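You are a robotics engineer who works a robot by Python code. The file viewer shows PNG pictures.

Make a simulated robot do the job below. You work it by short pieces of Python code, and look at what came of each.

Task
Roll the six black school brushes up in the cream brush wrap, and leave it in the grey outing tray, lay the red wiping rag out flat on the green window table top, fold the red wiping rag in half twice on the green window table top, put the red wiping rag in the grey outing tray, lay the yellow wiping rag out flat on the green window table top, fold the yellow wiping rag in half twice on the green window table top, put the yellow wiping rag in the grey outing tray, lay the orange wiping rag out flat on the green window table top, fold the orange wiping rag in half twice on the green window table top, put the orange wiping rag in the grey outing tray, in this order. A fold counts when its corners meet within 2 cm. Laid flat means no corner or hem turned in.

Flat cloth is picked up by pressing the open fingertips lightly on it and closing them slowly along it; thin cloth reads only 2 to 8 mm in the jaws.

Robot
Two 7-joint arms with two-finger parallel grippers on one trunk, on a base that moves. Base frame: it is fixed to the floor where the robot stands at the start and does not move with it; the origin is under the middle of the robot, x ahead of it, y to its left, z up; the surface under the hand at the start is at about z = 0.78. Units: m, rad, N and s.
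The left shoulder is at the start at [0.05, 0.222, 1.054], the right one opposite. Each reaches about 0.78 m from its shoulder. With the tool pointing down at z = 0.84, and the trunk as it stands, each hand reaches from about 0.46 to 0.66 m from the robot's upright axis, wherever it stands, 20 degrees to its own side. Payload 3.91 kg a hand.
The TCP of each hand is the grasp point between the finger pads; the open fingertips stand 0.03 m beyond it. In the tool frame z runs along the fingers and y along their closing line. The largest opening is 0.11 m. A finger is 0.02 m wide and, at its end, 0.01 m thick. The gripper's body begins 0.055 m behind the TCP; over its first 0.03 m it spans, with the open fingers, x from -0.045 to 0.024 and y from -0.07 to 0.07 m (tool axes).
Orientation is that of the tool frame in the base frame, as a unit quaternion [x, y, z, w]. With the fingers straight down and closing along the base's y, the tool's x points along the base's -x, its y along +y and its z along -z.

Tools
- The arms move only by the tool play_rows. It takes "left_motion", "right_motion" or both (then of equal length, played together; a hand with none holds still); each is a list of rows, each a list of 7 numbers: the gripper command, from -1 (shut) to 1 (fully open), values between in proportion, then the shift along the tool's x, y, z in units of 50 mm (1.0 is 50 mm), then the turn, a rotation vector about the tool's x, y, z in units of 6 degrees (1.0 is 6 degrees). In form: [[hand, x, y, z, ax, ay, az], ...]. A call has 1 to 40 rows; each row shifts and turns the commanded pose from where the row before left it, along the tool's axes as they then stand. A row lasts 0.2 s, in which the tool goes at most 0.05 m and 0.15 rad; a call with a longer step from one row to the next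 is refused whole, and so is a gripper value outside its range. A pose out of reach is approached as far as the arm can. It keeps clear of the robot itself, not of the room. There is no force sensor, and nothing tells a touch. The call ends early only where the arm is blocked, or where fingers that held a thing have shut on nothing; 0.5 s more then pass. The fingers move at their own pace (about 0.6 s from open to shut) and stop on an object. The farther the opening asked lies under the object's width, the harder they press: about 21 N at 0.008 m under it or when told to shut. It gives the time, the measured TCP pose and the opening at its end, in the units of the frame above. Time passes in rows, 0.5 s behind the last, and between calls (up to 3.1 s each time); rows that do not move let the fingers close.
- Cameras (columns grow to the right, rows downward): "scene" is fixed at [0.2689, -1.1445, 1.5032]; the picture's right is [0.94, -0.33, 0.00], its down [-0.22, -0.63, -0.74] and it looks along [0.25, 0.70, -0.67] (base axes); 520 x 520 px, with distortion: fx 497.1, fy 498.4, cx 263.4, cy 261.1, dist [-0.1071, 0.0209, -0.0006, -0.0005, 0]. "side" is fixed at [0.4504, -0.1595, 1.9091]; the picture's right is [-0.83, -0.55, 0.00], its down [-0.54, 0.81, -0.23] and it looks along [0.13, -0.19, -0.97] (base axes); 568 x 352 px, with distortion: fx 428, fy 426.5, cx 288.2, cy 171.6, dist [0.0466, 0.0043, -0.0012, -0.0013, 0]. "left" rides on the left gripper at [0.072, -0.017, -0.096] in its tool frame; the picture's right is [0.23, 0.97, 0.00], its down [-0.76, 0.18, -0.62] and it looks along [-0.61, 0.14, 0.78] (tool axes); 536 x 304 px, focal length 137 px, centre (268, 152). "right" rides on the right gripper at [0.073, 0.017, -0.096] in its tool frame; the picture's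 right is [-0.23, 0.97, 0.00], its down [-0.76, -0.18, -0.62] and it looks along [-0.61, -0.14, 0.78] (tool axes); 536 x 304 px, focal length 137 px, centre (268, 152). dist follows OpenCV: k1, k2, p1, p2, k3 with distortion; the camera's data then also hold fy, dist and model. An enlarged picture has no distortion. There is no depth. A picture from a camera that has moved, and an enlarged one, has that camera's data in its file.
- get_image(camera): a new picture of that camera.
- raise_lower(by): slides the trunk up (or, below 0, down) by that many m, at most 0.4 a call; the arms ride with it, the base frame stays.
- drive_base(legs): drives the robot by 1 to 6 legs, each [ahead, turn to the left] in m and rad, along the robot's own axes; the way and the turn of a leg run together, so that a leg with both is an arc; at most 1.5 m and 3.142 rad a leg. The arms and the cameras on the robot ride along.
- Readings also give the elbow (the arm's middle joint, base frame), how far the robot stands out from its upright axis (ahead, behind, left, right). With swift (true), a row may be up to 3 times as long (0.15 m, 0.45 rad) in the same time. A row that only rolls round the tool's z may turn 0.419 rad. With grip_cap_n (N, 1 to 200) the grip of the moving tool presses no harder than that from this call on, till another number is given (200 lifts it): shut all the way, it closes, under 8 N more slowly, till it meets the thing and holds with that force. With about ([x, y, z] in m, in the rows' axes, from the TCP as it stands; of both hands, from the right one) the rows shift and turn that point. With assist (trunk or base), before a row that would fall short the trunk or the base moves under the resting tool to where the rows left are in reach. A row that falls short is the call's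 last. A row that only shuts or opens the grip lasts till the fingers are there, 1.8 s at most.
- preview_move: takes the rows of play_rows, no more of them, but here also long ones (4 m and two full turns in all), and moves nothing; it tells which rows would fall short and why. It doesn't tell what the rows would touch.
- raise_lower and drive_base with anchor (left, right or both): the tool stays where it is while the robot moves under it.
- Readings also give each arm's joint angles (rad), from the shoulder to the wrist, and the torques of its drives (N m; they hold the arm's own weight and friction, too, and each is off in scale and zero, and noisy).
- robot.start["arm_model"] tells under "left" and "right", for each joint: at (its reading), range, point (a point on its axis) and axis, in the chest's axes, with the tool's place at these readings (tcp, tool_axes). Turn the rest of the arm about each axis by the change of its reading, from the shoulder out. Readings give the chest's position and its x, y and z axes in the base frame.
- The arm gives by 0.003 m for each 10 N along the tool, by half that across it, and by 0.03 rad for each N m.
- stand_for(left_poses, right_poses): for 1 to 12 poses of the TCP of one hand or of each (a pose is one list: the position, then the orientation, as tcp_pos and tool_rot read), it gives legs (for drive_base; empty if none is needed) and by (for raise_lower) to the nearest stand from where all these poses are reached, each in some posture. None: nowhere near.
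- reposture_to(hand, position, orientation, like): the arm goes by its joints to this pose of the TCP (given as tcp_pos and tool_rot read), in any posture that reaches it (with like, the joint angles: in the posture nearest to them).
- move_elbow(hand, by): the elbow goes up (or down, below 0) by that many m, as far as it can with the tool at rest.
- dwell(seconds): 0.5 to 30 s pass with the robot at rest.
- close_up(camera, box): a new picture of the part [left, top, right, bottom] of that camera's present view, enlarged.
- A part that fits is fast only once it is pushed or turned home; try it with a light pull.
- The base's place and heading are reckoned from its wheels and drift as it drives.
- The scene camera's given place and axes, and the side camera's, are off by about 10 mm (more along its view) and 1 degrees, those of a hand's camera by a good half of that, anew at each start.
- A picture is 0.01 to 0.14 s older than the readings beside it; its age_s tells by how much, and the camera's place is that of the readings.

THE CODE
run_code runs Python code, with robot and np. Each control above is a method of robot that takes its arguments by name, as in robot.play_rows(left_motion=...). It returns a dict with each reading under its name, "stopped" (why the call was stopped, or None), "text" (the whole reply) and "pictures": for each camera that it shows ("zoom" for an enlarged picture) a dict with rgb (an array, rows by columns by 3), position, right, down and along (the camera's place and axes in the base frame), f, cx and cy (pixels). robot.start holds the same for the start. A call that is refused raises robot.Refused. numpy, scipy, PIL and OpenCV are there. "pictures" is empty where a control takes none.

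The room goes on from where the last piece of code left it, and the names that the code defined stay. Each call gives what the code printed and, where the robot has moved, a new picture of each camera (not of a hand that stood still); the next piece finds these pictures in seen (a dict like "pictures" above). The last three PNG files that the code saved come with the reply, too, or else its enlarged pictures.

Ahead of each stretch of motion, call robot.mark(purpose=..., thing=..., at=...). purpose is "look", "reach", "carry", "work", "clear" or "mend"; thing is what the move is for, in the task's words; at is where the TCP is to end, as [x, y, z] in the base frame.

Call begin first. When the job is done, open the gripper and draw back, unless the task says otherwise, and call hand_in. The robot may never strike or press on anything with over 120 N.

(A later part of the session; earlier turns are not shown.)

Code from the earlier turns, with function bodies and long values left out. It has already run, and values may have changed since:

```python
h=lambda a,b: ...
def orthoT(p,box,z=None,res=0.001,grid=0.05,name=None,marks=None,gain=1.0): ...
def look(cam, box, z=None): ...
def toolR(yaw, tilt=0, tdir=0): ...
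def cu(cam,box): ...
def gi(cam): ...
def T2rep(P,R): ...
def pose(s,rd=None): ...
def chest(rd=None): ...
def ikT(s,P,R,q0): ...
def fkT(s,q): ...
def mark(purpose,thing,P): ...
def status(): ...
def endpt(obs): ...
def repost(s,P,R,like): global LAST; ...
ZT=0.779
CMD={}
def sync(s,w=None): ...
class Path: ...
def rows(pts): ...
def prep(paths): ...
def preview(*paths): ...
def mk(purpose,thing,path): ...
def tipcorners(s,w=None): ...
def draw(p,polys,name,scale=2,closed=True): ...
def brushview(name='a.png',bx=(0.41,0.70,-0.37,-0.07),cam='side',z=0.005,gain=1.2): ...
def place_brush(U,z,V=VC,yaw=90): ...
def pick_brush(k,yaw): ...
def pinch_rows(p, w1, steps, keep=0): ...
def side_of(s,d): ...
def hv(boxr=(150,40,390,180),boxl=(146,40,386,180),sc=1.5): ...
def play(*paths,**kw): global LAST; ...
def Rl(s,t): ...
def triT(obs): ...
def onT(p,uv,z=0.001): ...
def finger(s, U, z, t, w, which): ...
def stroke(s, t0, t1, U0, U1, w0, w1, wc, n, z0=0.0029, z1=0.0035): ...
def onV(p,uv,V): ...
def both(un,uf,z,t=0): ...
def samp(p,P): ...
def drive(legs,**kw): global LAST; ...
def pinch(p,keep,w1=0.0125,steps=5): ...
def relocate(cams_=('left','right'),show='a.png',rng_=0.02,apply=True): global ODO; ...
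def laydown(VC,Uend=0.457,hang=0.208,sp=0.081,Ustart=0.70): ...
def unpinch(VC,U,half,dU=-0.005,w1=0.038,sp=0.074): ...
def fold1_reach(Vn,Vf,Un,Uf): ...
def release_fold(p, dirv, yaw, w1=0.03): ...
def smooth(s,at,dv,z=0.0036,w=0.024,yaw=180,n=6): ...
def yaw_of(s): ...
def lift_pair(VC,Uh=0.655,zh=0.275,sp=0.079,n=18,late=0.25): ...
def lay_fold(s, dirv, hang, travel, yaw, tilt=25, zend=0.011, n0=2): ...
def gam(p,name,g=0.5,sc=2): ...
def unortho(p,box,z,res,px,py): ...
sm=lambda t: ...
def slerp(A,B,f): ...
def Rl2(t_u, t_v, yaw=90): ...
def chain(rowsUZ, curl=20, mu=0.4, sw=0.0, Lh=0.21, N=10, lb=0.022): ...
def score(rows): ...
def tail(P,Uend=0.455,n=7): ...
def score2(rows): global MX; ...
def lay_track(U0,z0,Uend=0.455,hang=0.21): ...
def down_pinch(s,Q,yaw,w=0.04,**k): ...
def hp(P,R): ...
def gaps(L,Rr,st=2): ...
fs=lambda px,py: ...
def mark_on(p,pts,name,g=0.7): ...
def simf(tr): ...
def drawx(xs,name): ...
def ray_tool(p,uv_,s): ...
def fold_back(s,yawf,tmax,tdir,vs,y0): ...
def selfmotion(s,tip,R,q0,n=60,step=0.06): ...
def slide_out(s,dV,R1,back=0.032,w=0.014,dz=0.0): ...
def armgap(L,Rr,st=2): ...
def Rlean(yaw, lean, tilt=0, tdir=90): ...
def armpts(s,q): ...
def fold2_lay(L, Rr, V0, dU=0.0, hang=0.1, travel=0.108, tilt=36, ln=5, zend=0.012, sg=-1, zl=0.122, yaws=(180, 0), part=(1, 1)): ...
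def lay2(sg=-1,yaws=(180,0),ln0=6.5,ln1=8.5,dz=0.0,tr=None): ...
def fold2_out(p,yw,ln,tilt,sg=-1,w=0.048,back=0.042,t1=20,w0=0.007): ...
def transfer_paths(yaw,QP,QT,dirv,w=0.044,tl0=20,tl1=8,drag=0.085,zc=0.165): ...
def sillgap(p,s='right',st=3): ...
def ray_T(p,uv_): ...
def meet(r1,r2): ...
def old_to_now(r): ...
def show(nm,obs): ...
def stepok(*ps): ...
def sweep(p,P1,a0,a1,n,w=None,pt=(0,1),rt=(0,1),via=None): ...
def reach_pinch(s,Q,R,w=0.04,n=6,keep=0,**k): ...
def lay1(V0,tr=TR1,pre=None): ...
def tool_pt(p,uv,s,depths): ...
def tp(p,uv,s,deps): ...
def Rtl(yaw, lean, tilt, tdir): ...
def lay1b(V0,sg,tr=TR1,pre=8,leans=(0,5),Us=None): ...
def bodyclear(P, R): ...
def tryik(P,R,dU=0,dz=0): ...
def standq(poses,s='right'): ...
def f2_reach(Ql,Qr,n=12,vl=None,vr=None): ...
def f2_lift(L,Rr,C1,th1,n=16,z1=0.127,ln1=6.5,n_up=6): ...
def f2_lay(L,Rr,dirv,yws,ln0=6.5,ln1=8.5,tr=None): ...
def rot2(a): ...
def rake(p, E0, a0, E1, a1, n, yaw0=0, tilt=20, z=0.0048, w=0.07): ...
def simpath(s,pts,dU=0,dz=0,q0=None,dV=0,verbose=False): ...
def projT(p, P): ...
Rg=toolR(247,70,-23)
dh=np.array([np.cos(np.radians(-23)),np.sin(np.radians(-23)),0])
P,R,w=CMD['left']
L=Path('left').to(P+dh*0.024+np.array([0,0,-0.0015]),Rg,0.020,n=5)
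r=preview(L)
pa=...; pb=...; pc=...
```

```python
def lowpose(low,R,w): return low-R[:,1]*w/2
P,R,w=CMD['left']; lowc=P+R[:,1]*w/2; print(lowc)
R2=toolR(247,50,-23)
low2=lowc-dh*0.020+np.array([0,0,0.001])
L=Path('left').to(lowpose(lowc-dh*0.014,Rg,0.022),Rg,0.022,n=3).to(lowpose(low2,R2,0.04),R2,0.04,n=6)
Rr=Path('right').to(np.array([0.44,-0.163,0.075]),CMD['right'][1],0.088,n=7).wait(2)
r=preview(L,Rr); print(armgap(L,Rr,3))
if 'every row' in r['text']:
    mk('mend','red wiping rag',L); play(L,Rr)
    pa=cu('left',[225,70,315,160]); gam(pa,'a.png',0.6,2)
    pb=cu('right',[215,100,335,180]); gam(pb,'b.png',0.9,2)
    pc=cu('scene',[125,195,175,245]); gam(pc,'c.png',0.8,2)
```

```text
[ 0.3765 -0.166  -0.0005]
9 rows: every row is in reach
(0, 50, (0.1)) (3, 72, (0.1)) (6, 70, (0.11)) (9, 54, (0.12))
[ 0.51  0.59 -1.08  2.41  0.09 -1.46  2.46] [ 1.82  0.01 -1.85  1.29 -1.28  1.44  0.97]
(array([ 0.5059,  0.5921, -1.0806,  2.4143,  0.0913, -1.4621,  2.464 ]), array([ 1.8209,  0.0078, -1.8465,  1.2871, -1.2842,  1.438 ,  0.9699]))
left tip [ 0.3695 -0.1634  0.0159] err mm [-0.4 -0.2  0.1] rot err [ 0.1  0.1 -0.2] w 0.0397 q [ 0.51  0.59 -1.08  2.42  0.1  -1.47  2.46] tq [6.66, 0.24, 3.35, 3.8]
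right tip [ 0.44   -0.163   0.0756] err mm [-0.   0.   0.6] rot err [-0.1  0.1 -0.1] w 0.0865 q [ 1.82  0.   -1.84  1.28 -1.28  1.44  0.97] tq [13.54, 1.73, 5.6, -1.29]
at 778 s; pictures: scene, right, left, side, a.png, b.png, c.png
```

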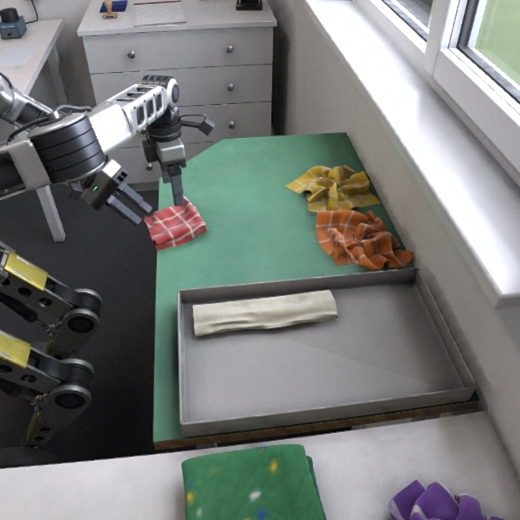

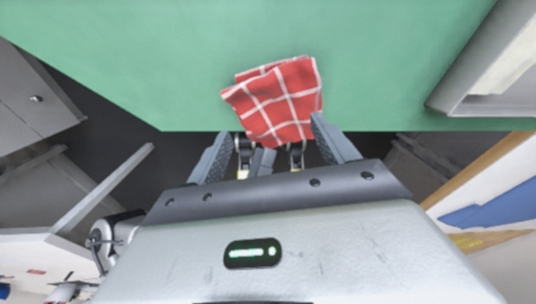

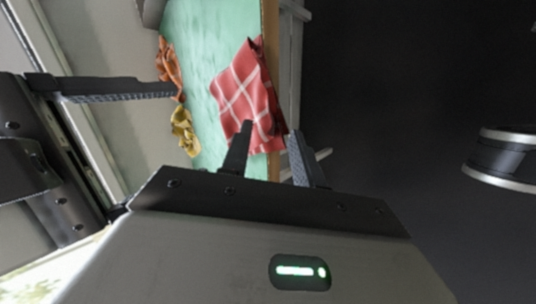

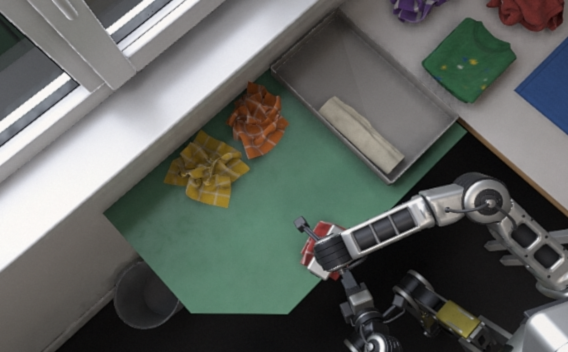

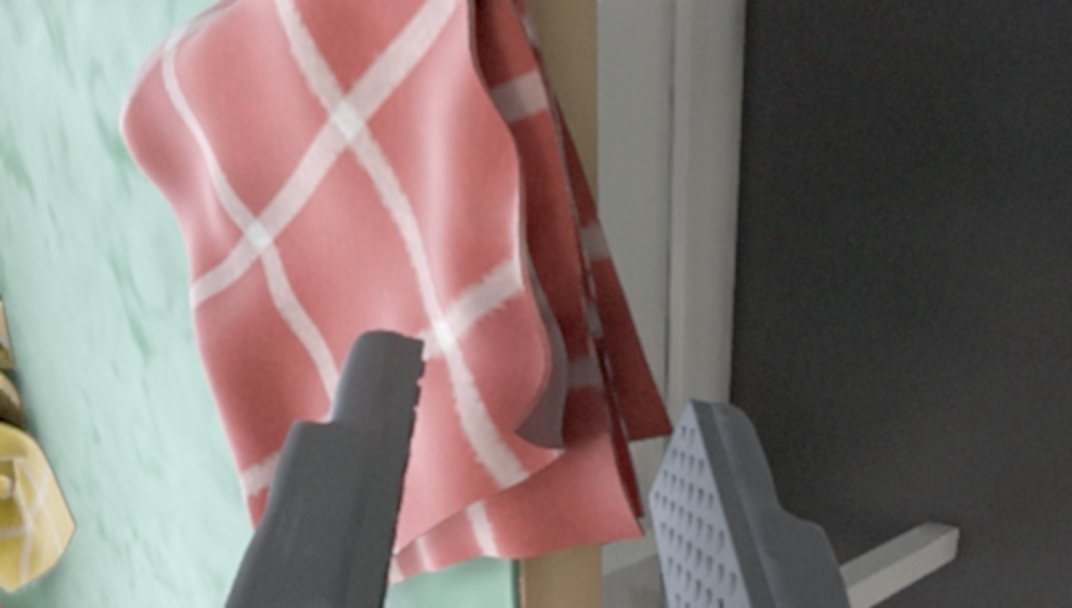

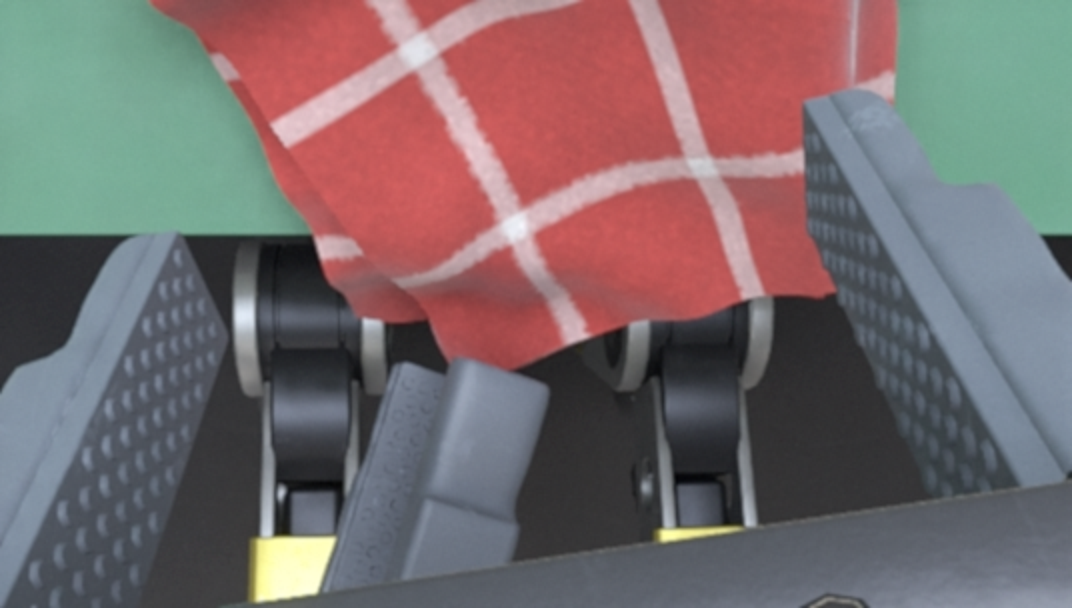

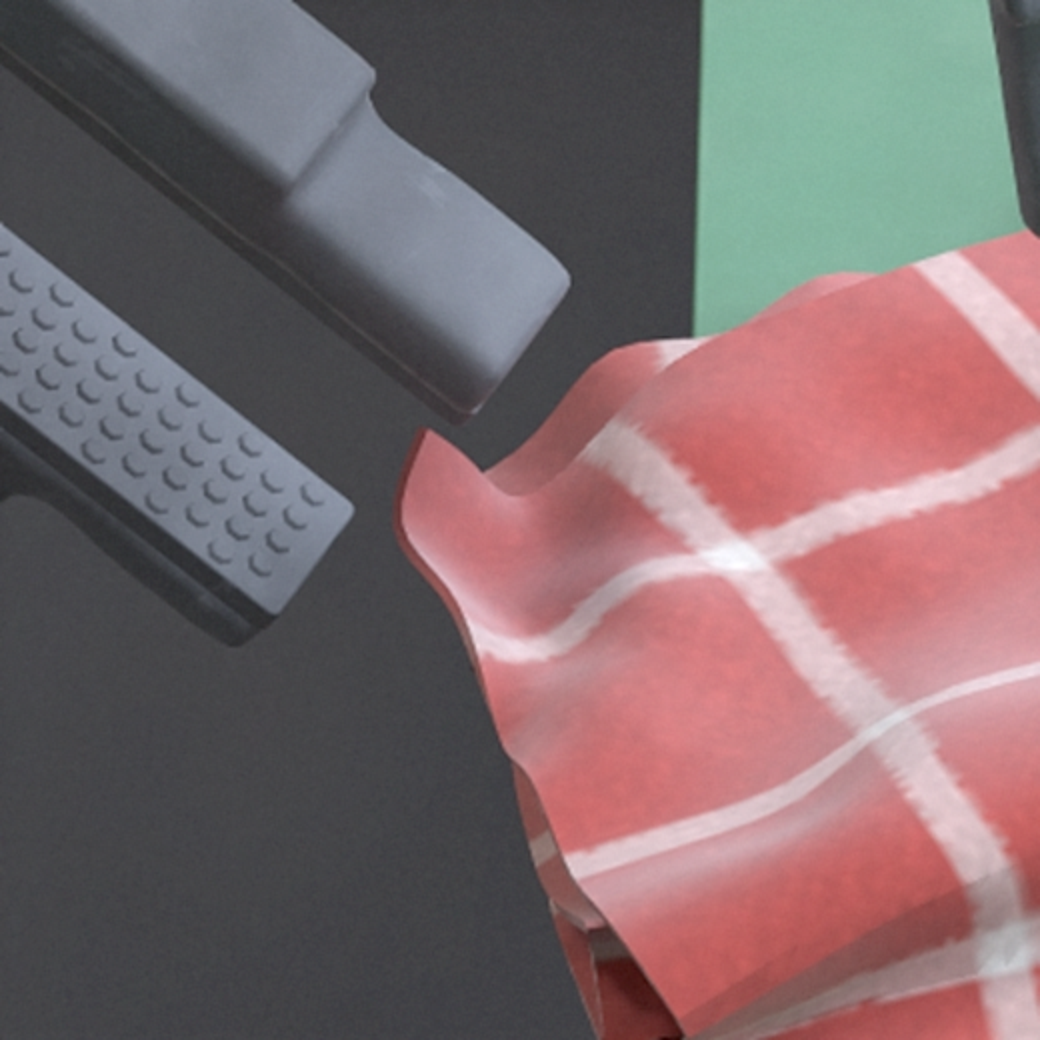

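```python
P,R,w=CMD['left']; w=0.0397
P=np.array([0.3695,-0.1634,0.0159])
for sy in (1,-1):
    for sx in (1,-1):
        Q=P+R[:,1]*sy*w/2+R[:,0]*sx*0.01
        print(sy,sx,np.round(Q,4),np.round(projT(pa,Q)*2),np.round(projT(pc,Q)*2))
# offsets: observed minus predicted
obs={'a':[(692,400),(650,497),(424,342)],'c':[(278,614),(354,510),(478,412),(570,285)]}
```

```text
1 1 [ 0.3538 -0.1676  0.0007] [679. 386.] [272. 621.]
1 -1 [ 0.3617 -0.1492  0.0007] [640. 489.] [353. 509.]
-1 1 [ 0.3773 -0.1776  0.0311] [428. 331.] [445. 440.]
-1 -1 [ 0.3852 -0.1592  0.0311] [407. 443.] [526. 328.]
at 778 s; pictures: none, as the robot has not moved
```

```python
da=np.array([6,11]); dc=np.array([3,-3])
for nm,a,c in [('tip',(517,430),(425,430)),('dip end hem',(560,450),(515,495)),('open hem kink',(548,375),(400,535)),('stripe open hem',(520,272),(480,640)),('stripe end hem',(515,478),(600,440))]:
    print(nm,triT([(pa,h(*(np.array(a)-da))),(pc,h(*(np.array(c)-dc)))]))
```

```text
tip (array([ 0.3725, -0.1626,  0.0201]), array([0.0006, 0.0006]))
dip end hem (array([ 0.3793, -0.1552,  0.0044]), array([0.0007, 0.0007]))
open hem kink (array([ 0.3697, -0.1715,  0.0144]), array([0.0005, 0.0005]))
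stripe open hem (array([ 0.3784, -0.1867,  0.0117]), array([0.0007, 0.0007]))
stripe end hem (array([ 0.3887, -0.149 ,  0.0067]), array([0.0004, 0.0004]))
at 778 s; pictures: none, as the robot has not moved
```

```python
R3=toolR(247,46,-23)
low3=np.array([0.3805,-0.1675,0.002])
L=Path('left').to(lowpose(low3,R3,0.04),R3,0.04,n=5)
for w_ in (0.032,0.024,0.016,0.009):
    L.add(lowpose(low3,R3,w_),R3,w_)
L.add(lowpose(low3,R3,0.003),R3,0.0).wait(1)
r=preview(L)
if 'every row' in r['text']:
    mk('mend','red wiping rag',L); play(L)
    pa=cu('left',[225,70,315,160]); gam(pa,'a.png',0.6,2)
    pb=cu('right',[215,100,335,180]); gam(pb,'b.png',0.9,2)
    pc=cu('scene',[125,185,195,255]); gam(pc,'c.png',0.8,2)
```

```text
11 rows: every row is in reach
left tip [ 0.381  -0.1683  0.0031] err mm [-0.5 -0.4 -0. ] rot err [ 0.2  0.2 -0.3] w 0.0025 q [ 0.55  0.55 -1.07  2.34  0.18 -1.49  2.44] tq [6.3, 0.7, 3.74, 3.86]
at 781 s; pictures: scene, left, side, a.png, b.png, c.png
```

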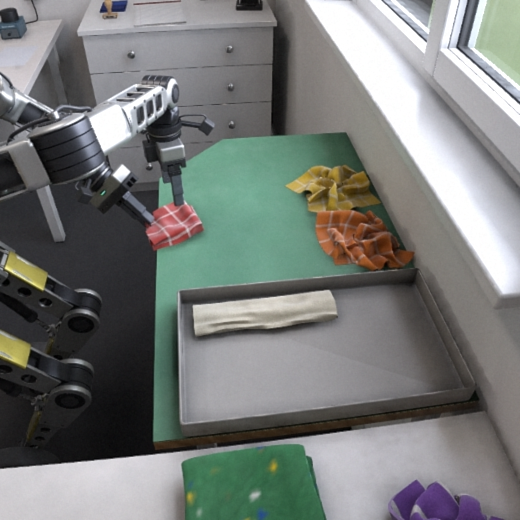

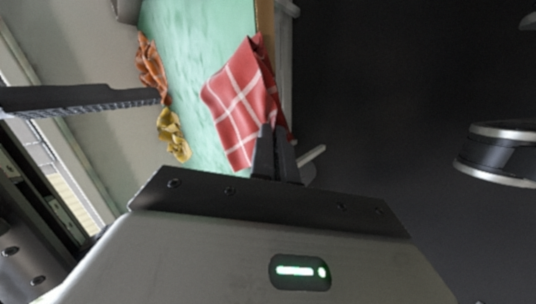

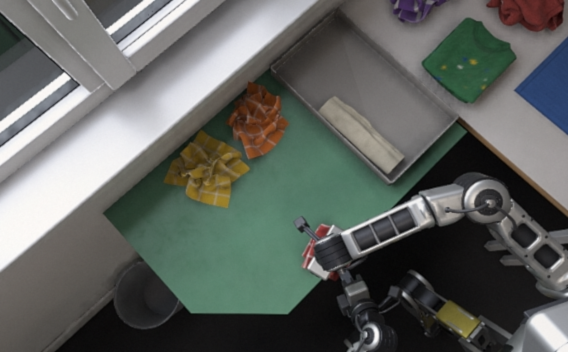

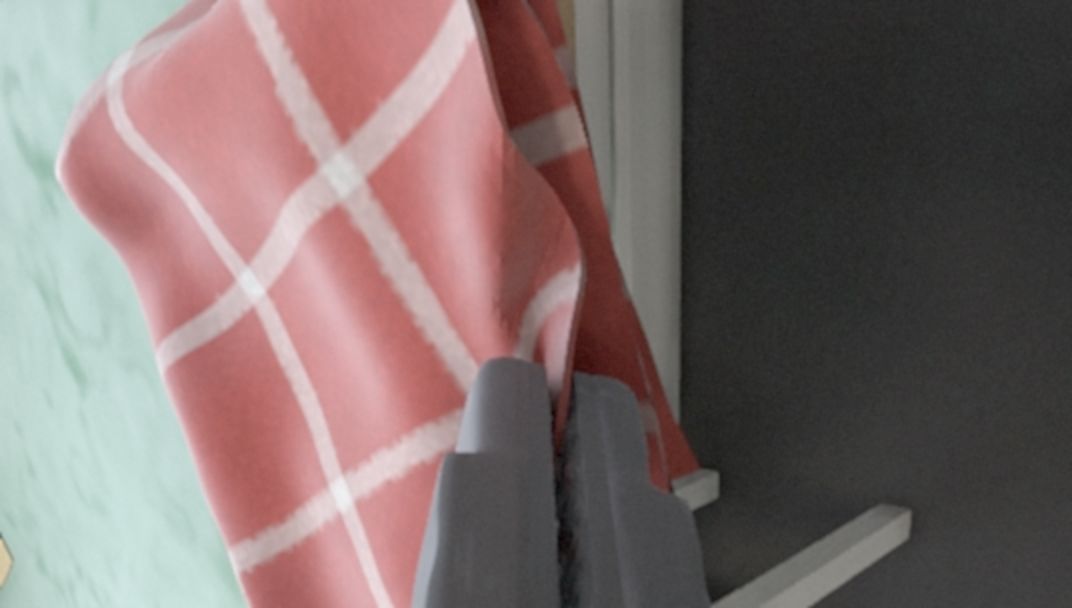

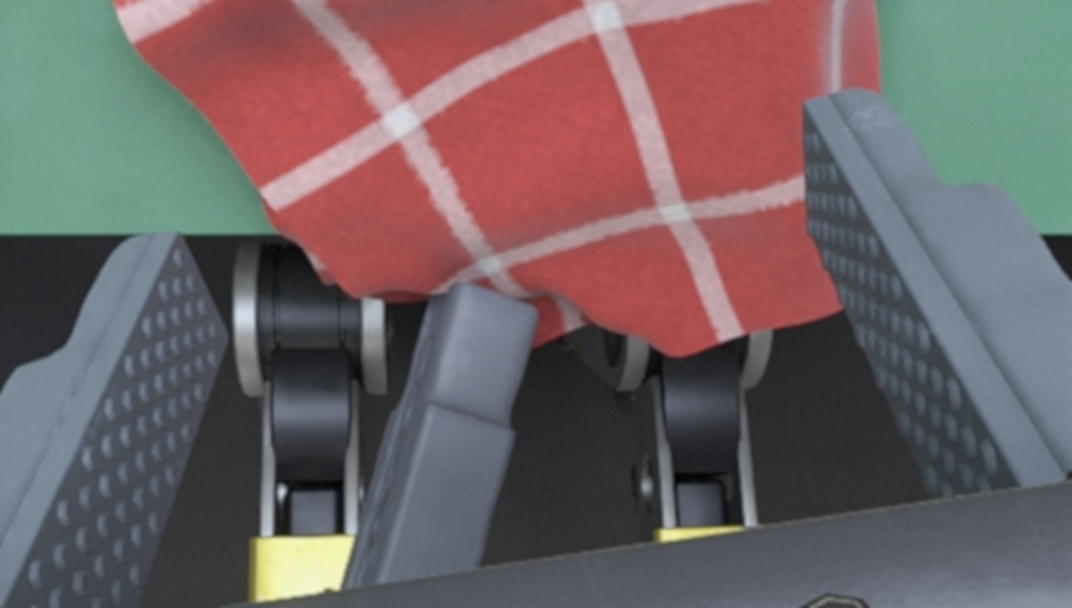

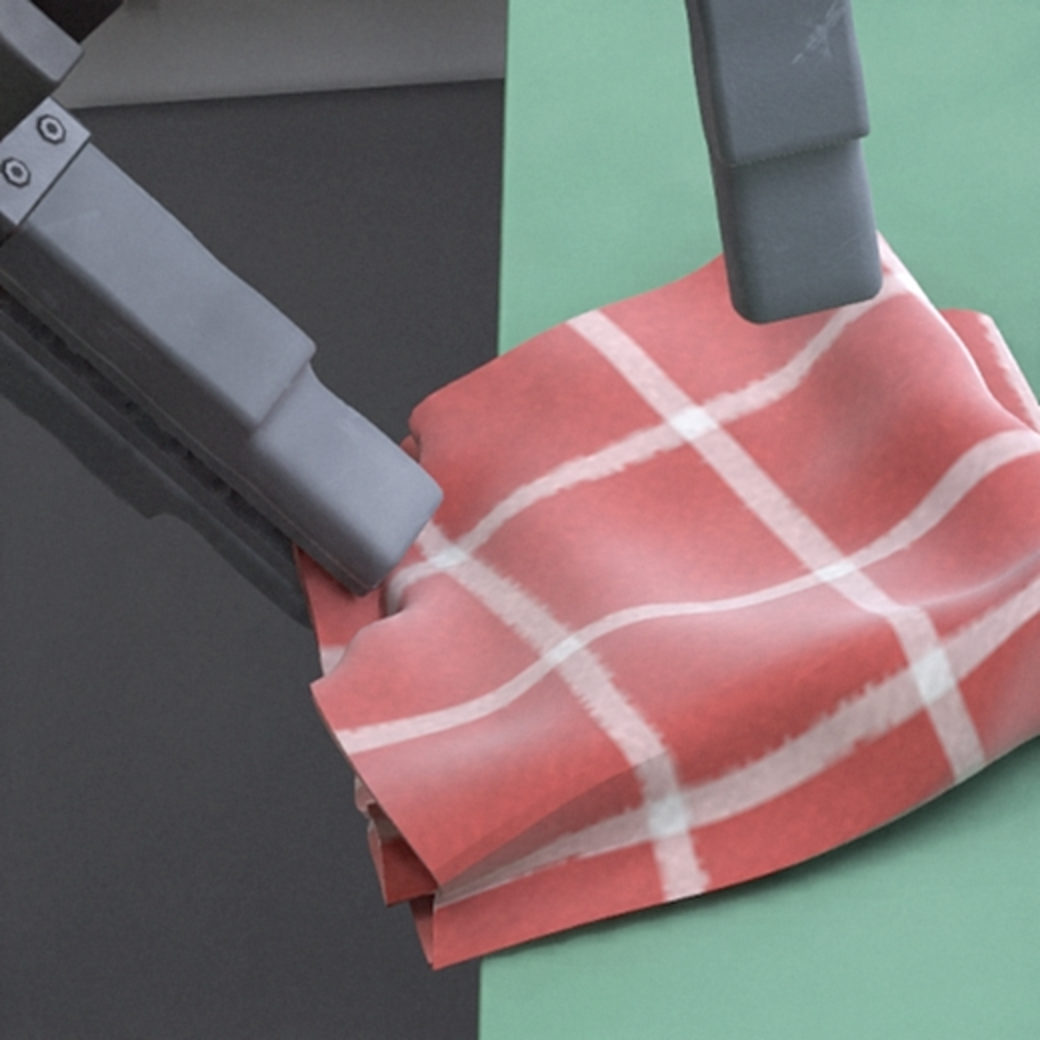

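```python
sync('left',0.0)
R4=toolR(248,72,-22)
L=Path('left').to(np.array([0.3745,-0.143,0.012]),R4,0.0,n=9,via=[np.array([0.378,-0.163,0.013])])
r=preview(L)
if 'every row' in r['text']:
    mk('mend','red wiping rag',L); play(L)
    pa=cu('left',[205,20,335,160]); gam(pa,'a.png',0.6,2)
    pb=cu('right',[205,50,345,170]); gam(pb,'b.png',0.9,2)
    pc=cu('scene',[125,180,215,270]); gam(pc,'c.png',0.8,2)
```

```text
9 rows: every row is in reach
left tip [ 0.3742 -0.143   0.0114] err mm [-0.3 -0.  -0.6] rot err [ 0.2 -0.2 -0. ] w 0.0025 q [ 0.2   0.76 -1.08  2.37 -0.55 -0.98  2.7 ] tq [4.18, 2.74, 2.9, 4.98]
at 783 s; pictures: scene, left, side, a.png, b.png, c.png
```

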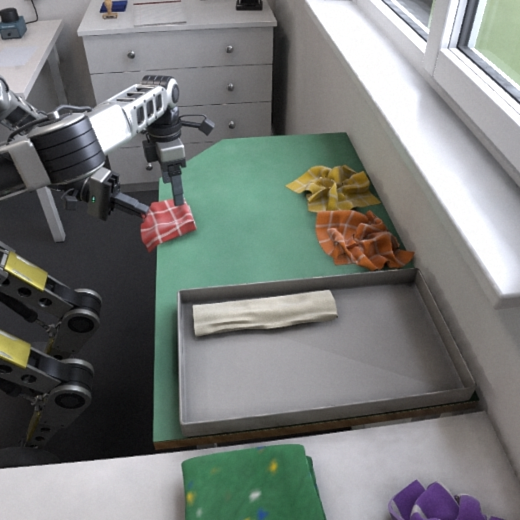

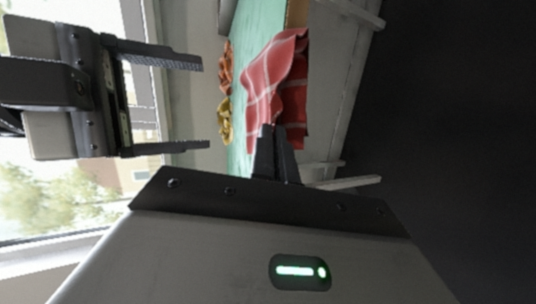

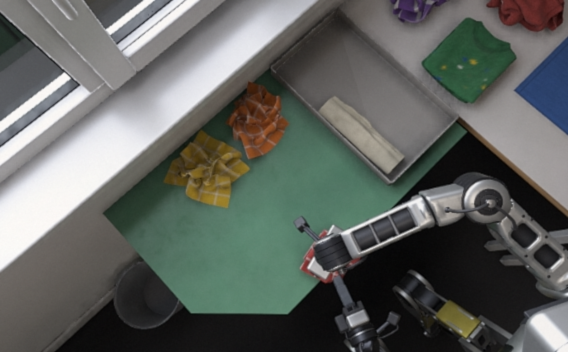

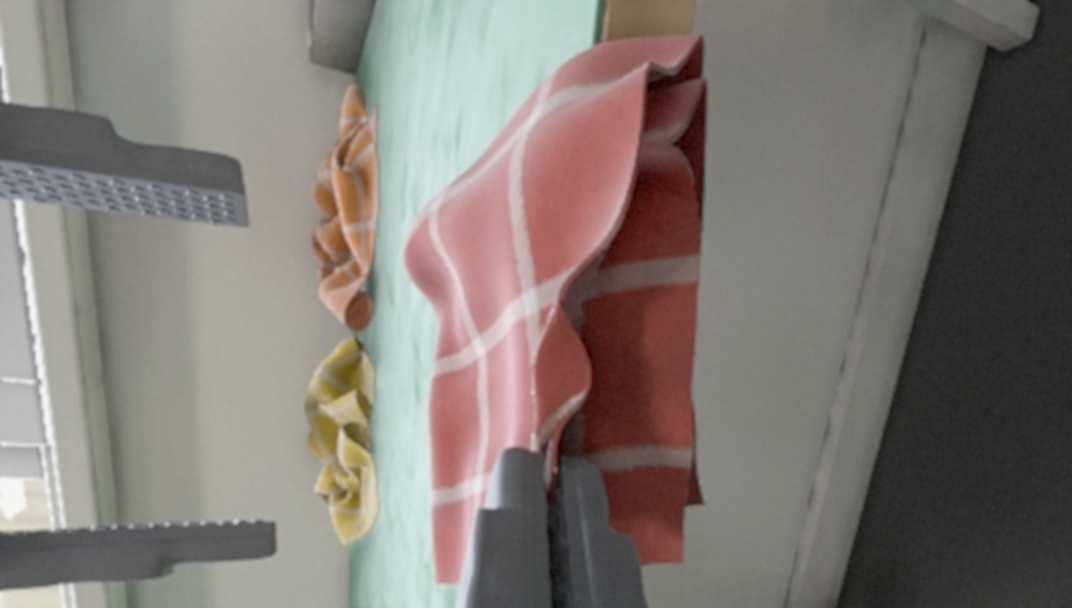

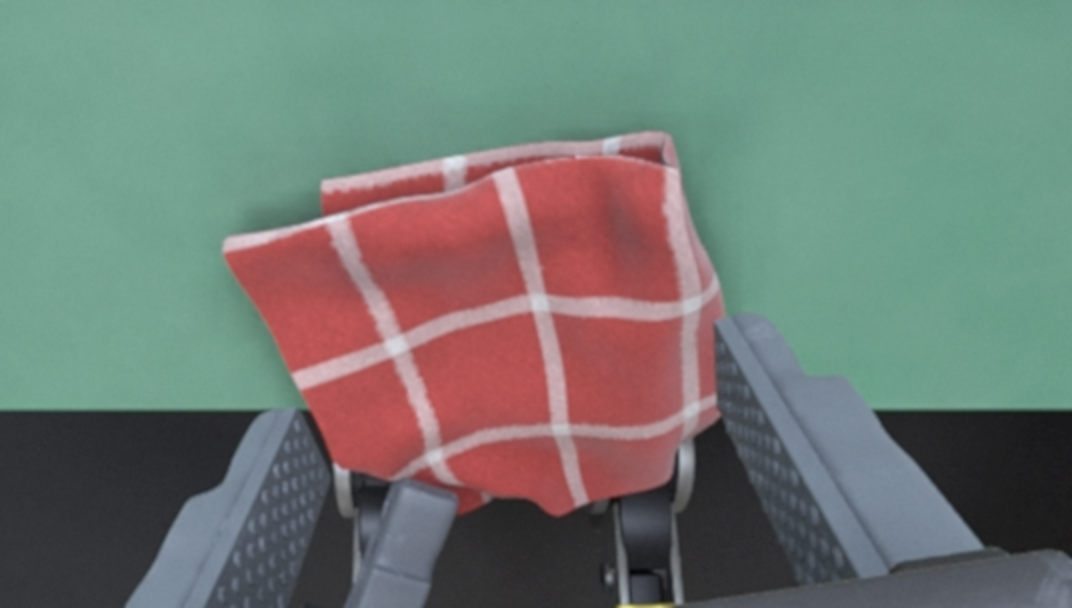

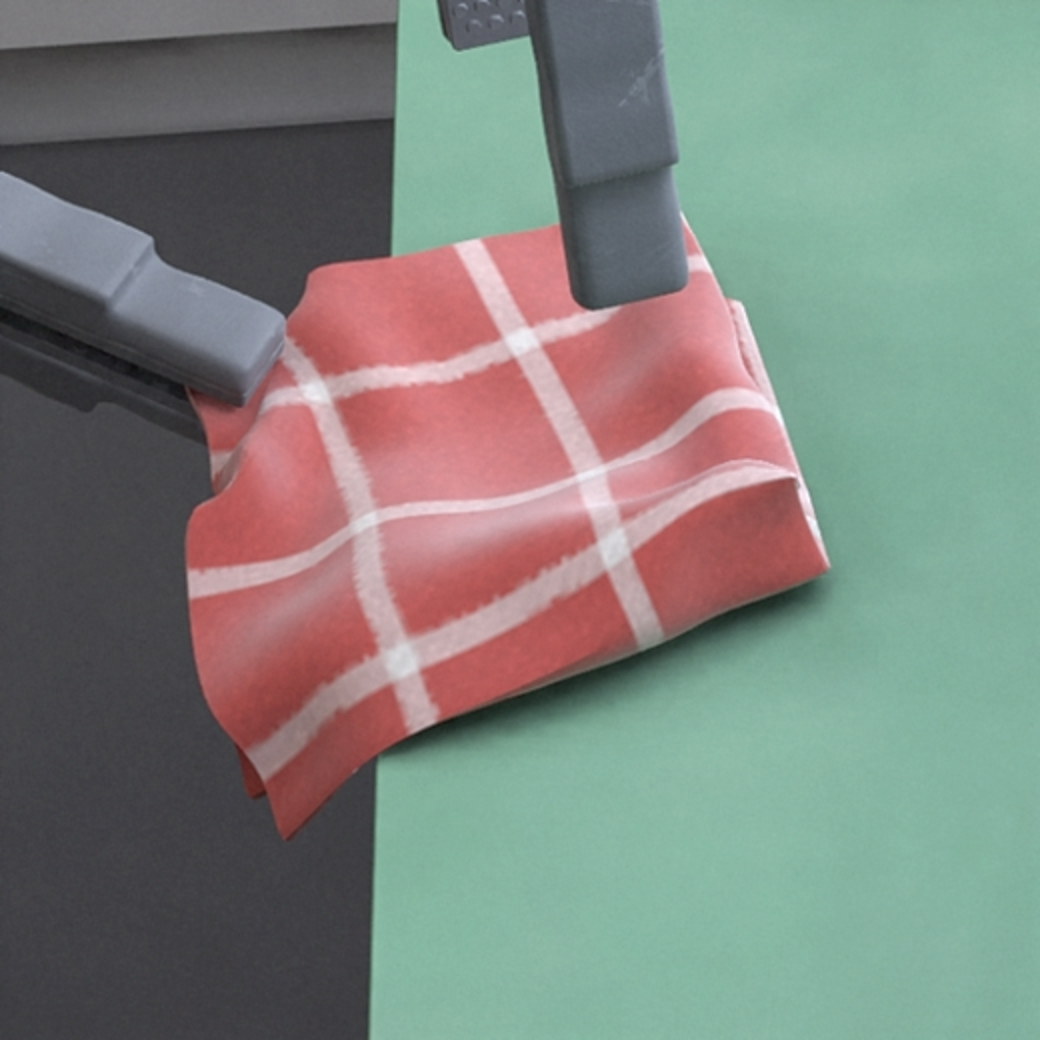

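```python
print('top stripe1',triT([(pa,h(583,398)),(pc,h(215,468))]))
print('top stripe2',triT([(pa,h(575,280)),(pc,h(190,583))]))
print('outer lip bottom',triT([(pa,h(700,37)),(pc,h(288,838))]))
print('outer valley',triT([(pa,h(648,66)),(pc,h(258,765))]))
print('inner lip',triT([(pa,h(703,78)),(pc,h(255,797))]))
for U in (0.36,0.37,0.38):
    out=[]
    for uv in [(703,503),(683,562),(690,458),(695,268)]:
        o,d=ray_T(pa,h(*uv)); t=(U-o[0])/d[0]; out.append(np.round(o+t*d,4))
    print(U,out)
pa2=cu('left',[255,100,335,165]); gam(pa2,'a.png',0.5,2)
pa3=cu('left',[265,15,325,75]); gam(pa3,'b.png',0.5,2)
orthoT(gi('right'),(0.33,0.53,-0.27,-0.06),z=ZT+0.008,res=0.0003,grid=0.02,name='c.png')
```

```text
top stripe1 (array([ 0.3663, -0.1635,  0.0075]), array([0.0012, 0.0012]))
top stripe2 (array([ 0.3649, -0.1909,  0.0086]), array([0.0045, 0.0045]))
outer lip bottom (array([ 0.3793, -0.2429, -0.0173]), array([0.0005, 0.0005]))
outer valley (array([ 0.3762, -0.2342, -0.0049]), array([0.0009, 0.0009]))
inner lip (array([ 0.3731, -0.2327, -0.0157]), array([0.0006, 0.0006]))
0.36 [array([ 0.36  , -0.142 , -0.0277]), array([ 0.36  , -0.1265, -0.025 ]), array([ 0.36  , -0.1529, -0.0212]), array([ 0.36  , -0.1935, -0.0134])]
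0.37 [array([ 0.37  , -0.1401, -0.0358]), array([ 0.37  , -0.1232, -0.0329]), array([ 0.37  , -0.1519, -0.0288]), array([ 0.37  , -0.1958, -0.0204])]
0.38 [array([ 0.38  , -0.1381, -0.0439]), array([ 0.38  , -0.12  , -0.0408]), array([ 0.38  , -0.1508, -0.0364]), array([ 0.38  , -0.1981, -0.0273])]
at 783 s; pictures: a.png, b.png, c.png
```

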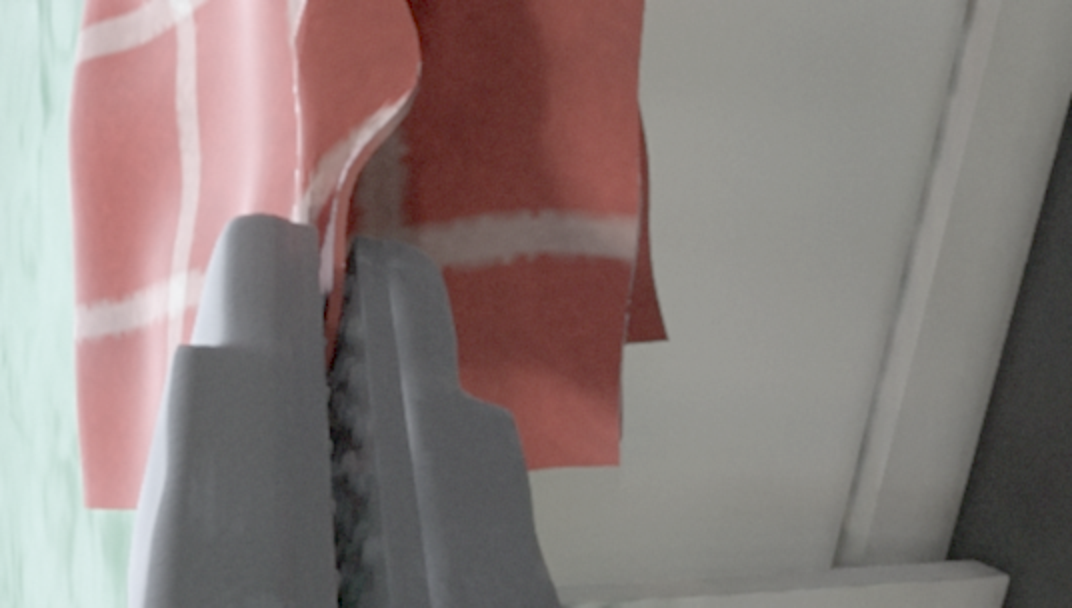

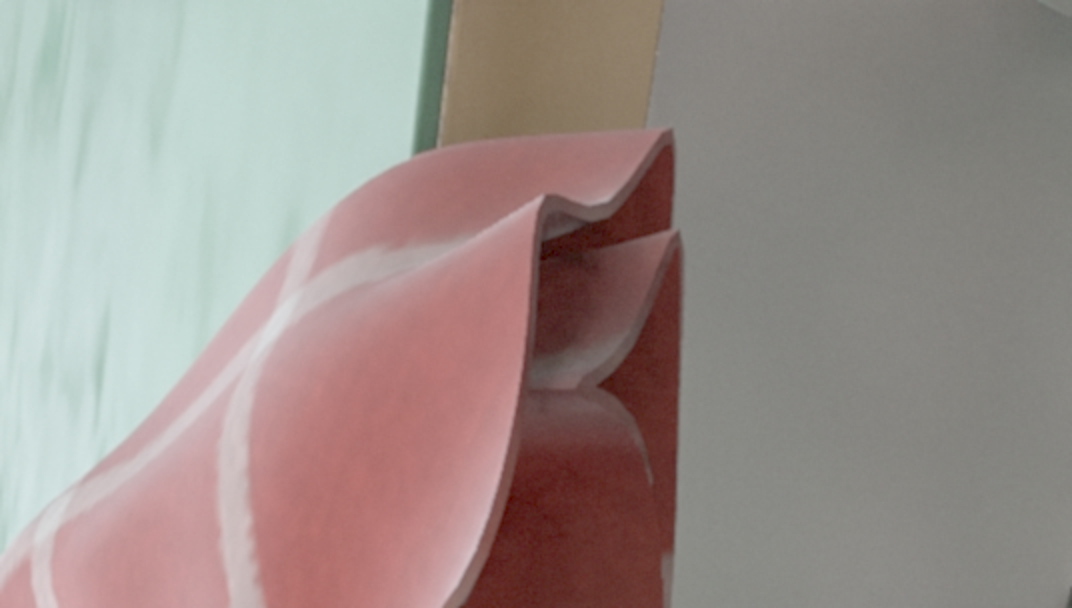

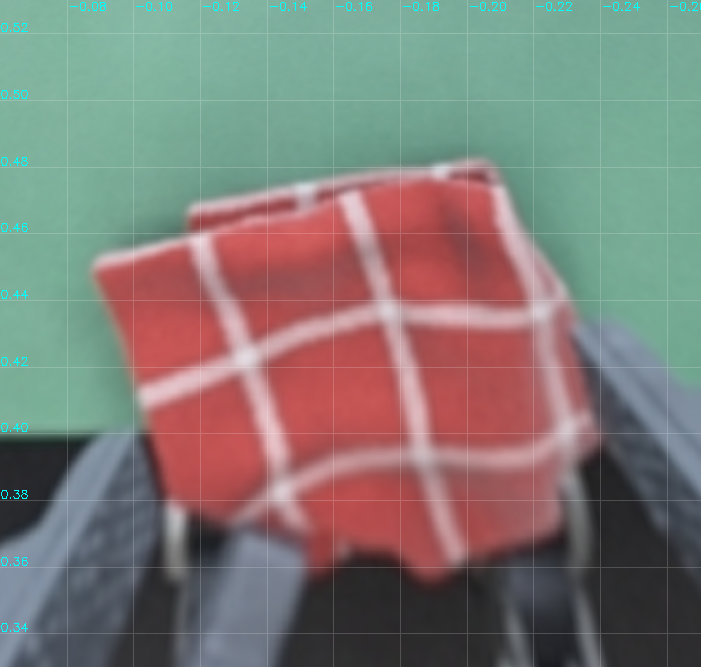

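```python
sync('left',0.0)
Rr=Path('right').to(np.array([0.417,-0.168,0.0075]),toolR(10,0,0),0.068,n=7)
L=Path('left').wait(7)
R5=toolR(248,88,-22)
L.to(np.array([0.357,-0.129,-0.002]),R5,0.0,n=7); Rr.wait(7)
r=preview(L,Rr); print(armgap(L,Rr,3))
if 'every row' in r['text']:
    mk('mend','red wiping rag',L); play(L,Rr)
    pa=cu('left',[205,20,335,160]); gam(pa,'a.png',0.6,2)
    pb=cu('right',[205,50,345,170]); gam(pb,'b.png',0.9,2)
    pc=cu('scene',[120,180,210,270]); gam(pc,'c.png',0.8,2)
```

```text
14 rows: every row is in reach
(0, 90, (0.1)) (3, 71, (0.1)) (6, 56, (0.1)) (9, 64, (0.09)) (12, 89, (0.07)) (14, 100, (0.06))
[-0.42  0.47 -0.56  2.2  -1.26 -0.32  2.96] [ 1.72  0.07 -1.91  1.43 -1.37  1.27  1.14]
(array([-0.4236,  0.4699, -0.564 ,  2.2036, -1.2597, -0.3202,  2.962 ]), array([ 1.7207,  0.0702, -1.9145,  1.4331, -1.3679,  1.2665,  1.1425]))
left tip [ 0.3572 -0.1287 -0.0017] err mm [0.2 0.3 0.3] rot err [-0.1  0.  -0.1] w 0.0025 q [-0.4   0.51 -0.6   2.2  -1.27 -0.36  3.  ] tq [0.89, 1.17, 0.94, 6.18]
right tip [ 0.4165 -0.1676  0.0078] err mm [-0.5  0.4  0.3] rot err [0.2 0.  0.1] w 0.0682 q [ 1.73  0.07 -1.93  1.44 -1.35  1.25  1.14] tq [14.31, 1.21, 5.98, -0.53]
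at 786 s; pictures: scene, right, left, side, a.png, b.png, c.png
```

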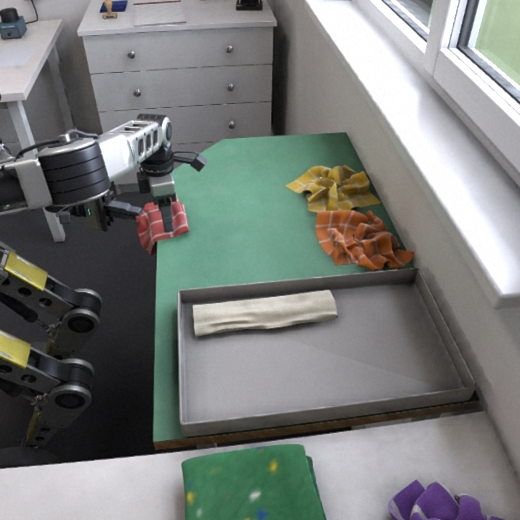

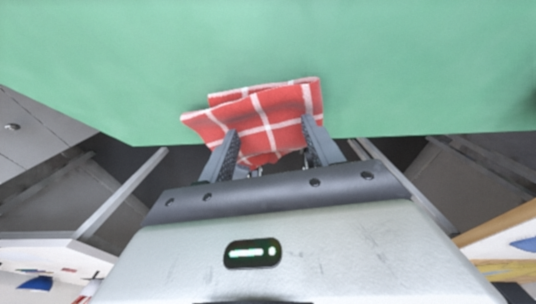

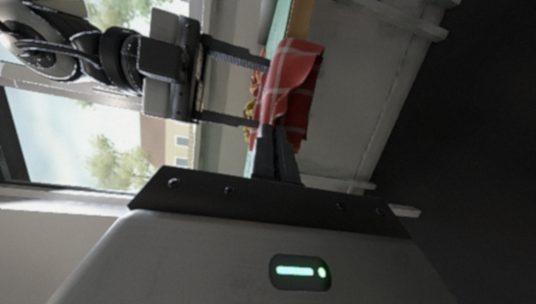

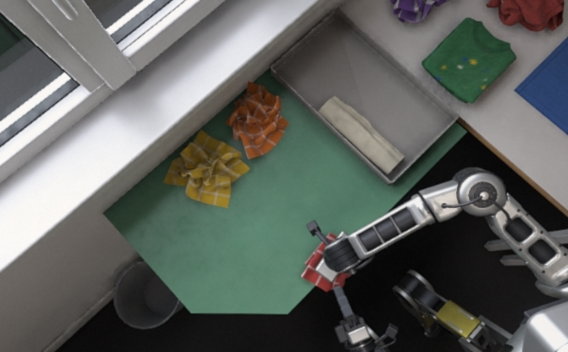

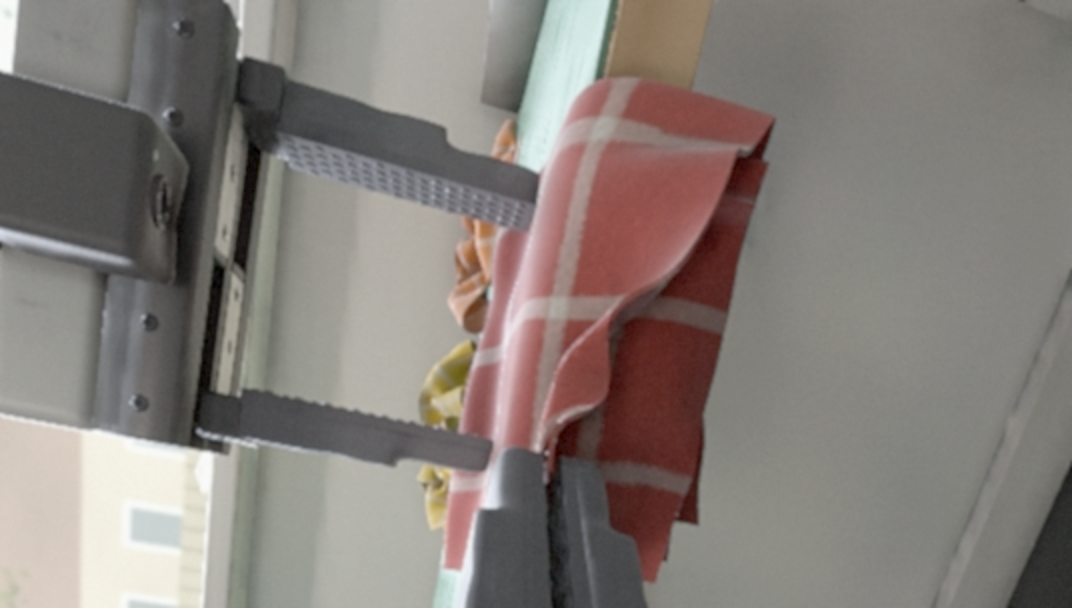

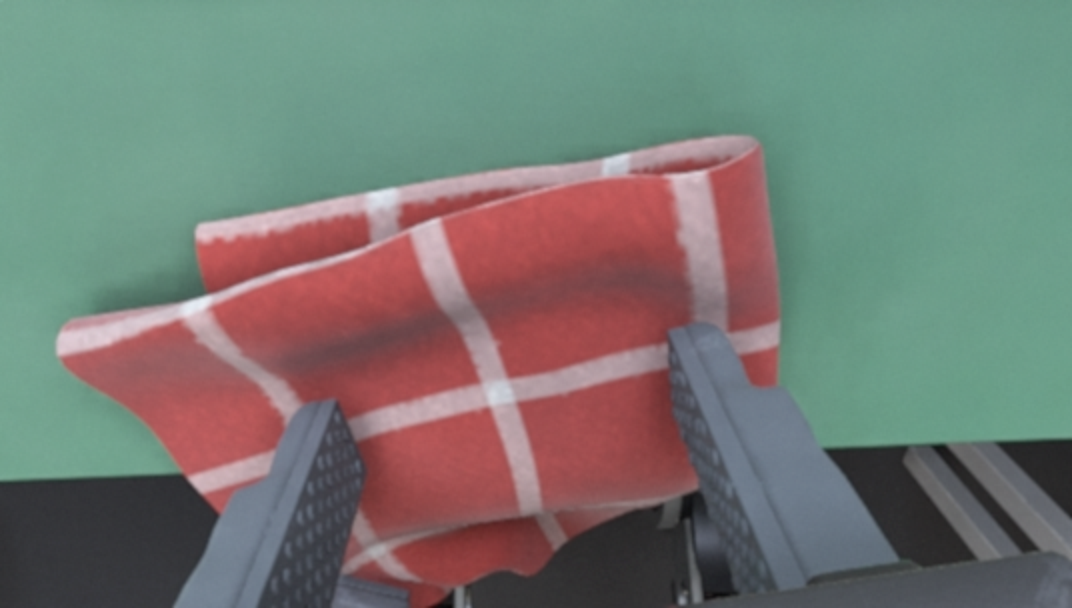

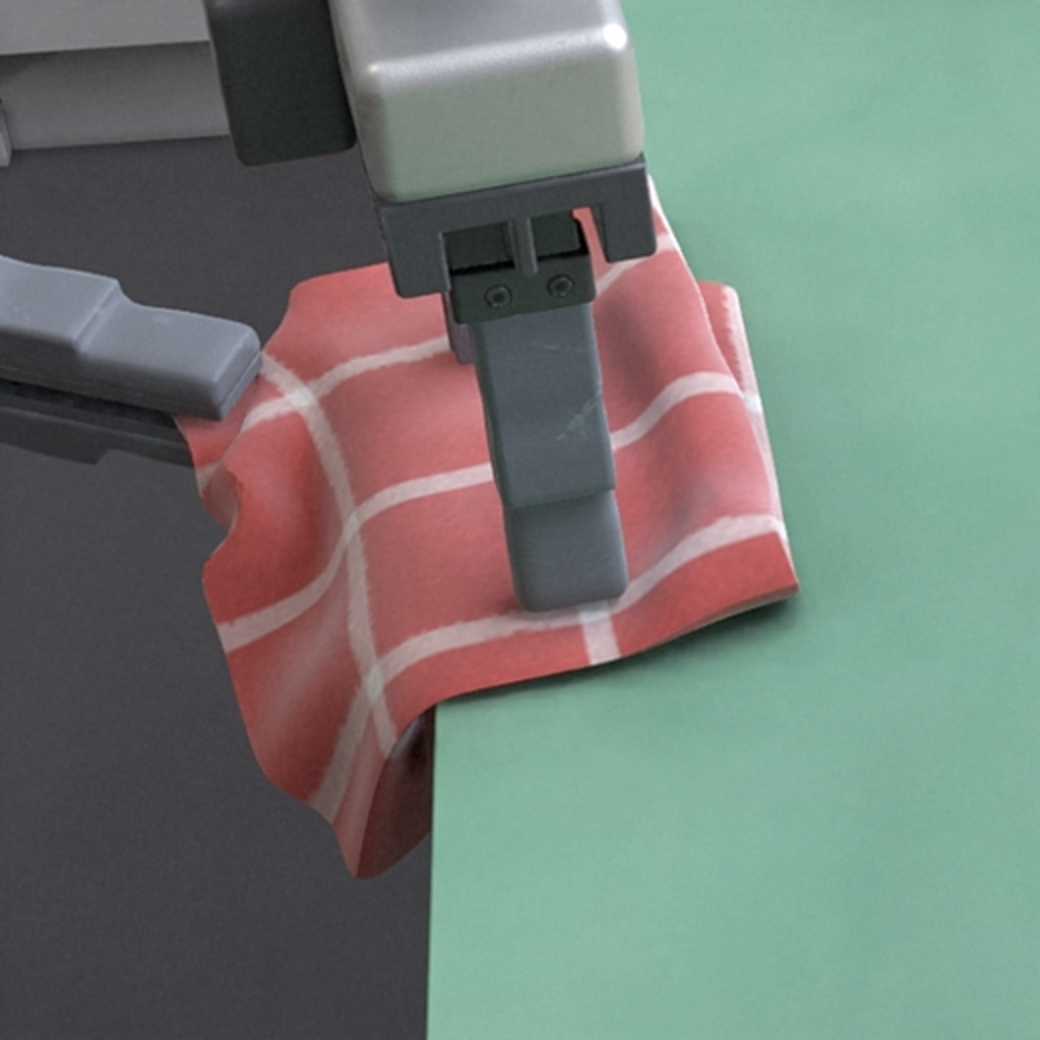

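```python
pa2=cu('left',[250,85,330,165]); gam(pa2,'a.png',0.5,2)
pc2=cu('scene',[128,200,163,235]); gam(pc2,'b.png',0.7,2)
ps=look('side',(0.30,0.48,-0.26,-0.06)); gam(ps,'c.png',0.7,2)
print('top stripe1',triT([(pa,h(600,403)),(pc,h(200,482))]))
print('top stripe2',triT([(pa,h(632,300)),(pc,h(220,638))]))
print('outer lip bottom',triT([(pa,h(773,120)),(pc,h(360,878))]))
for U in (0.37,0.38,0.39):
    out=[]
    for uv in [(697,523),(667,560),(655,580),(688,487),(722,322),(767,162)]:
        o,d=ray_T(pa,h(*uv)); t=(U-o[0])/d[0]; out.append(np.round(o+t*d,4))
    print(U,out)
```

```text
top stripe1 (array([ 0.3491, -0.1484, -0.008 ]), array([0.0024, 0.0024]))
top stripe2 (array([ 0.3542, -0.1764, -0.0163]), array([0.0043, 0.0043]))
outer lip bottom (array([ 0.3777, -0.2255, -0.0433]), array([0.0002, 0.0002]))
0.37 [array([ 0.37  , -0.1243, -0.0507]), array([ 0.37  , -0.1122, -0.045 ]), array([ 0.37  , -0.1057, -0.0432]), array([ 0.37  , -0.1337, -0.0451]), array([ 0.37  , -0.1766, -0.0417]), array([ 0.37  , -0.2134, -0.0417])]
0.38 [array([ 0.38  , -0.1229, -0.0554]), array([ 0.38  , -0.11  , -0.0493]), array([ 0.38  , -0.1031, -0.0474]), array([ 0.38  , -0.1329, -0.0494]), array([ 0.38  , -0.1785, -0.0457]), array([ 0.38  , -0.2176, -0.0458])]
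0.39 [array([ 0.39  , -0.1215, -0.06  ]), array([ 0.39  , -0.1079, -0.0537]), array([ 0.39  , -0.1006, -0.0515]), array([ 0.39  , -0.1321, -0.0537]), array([ 0.39  , -0.1804, -0.0498]), array([ 0.39  , -0.2218, -0.0499])]
at 786 s; pictures: a.png, b.png, c.png
```

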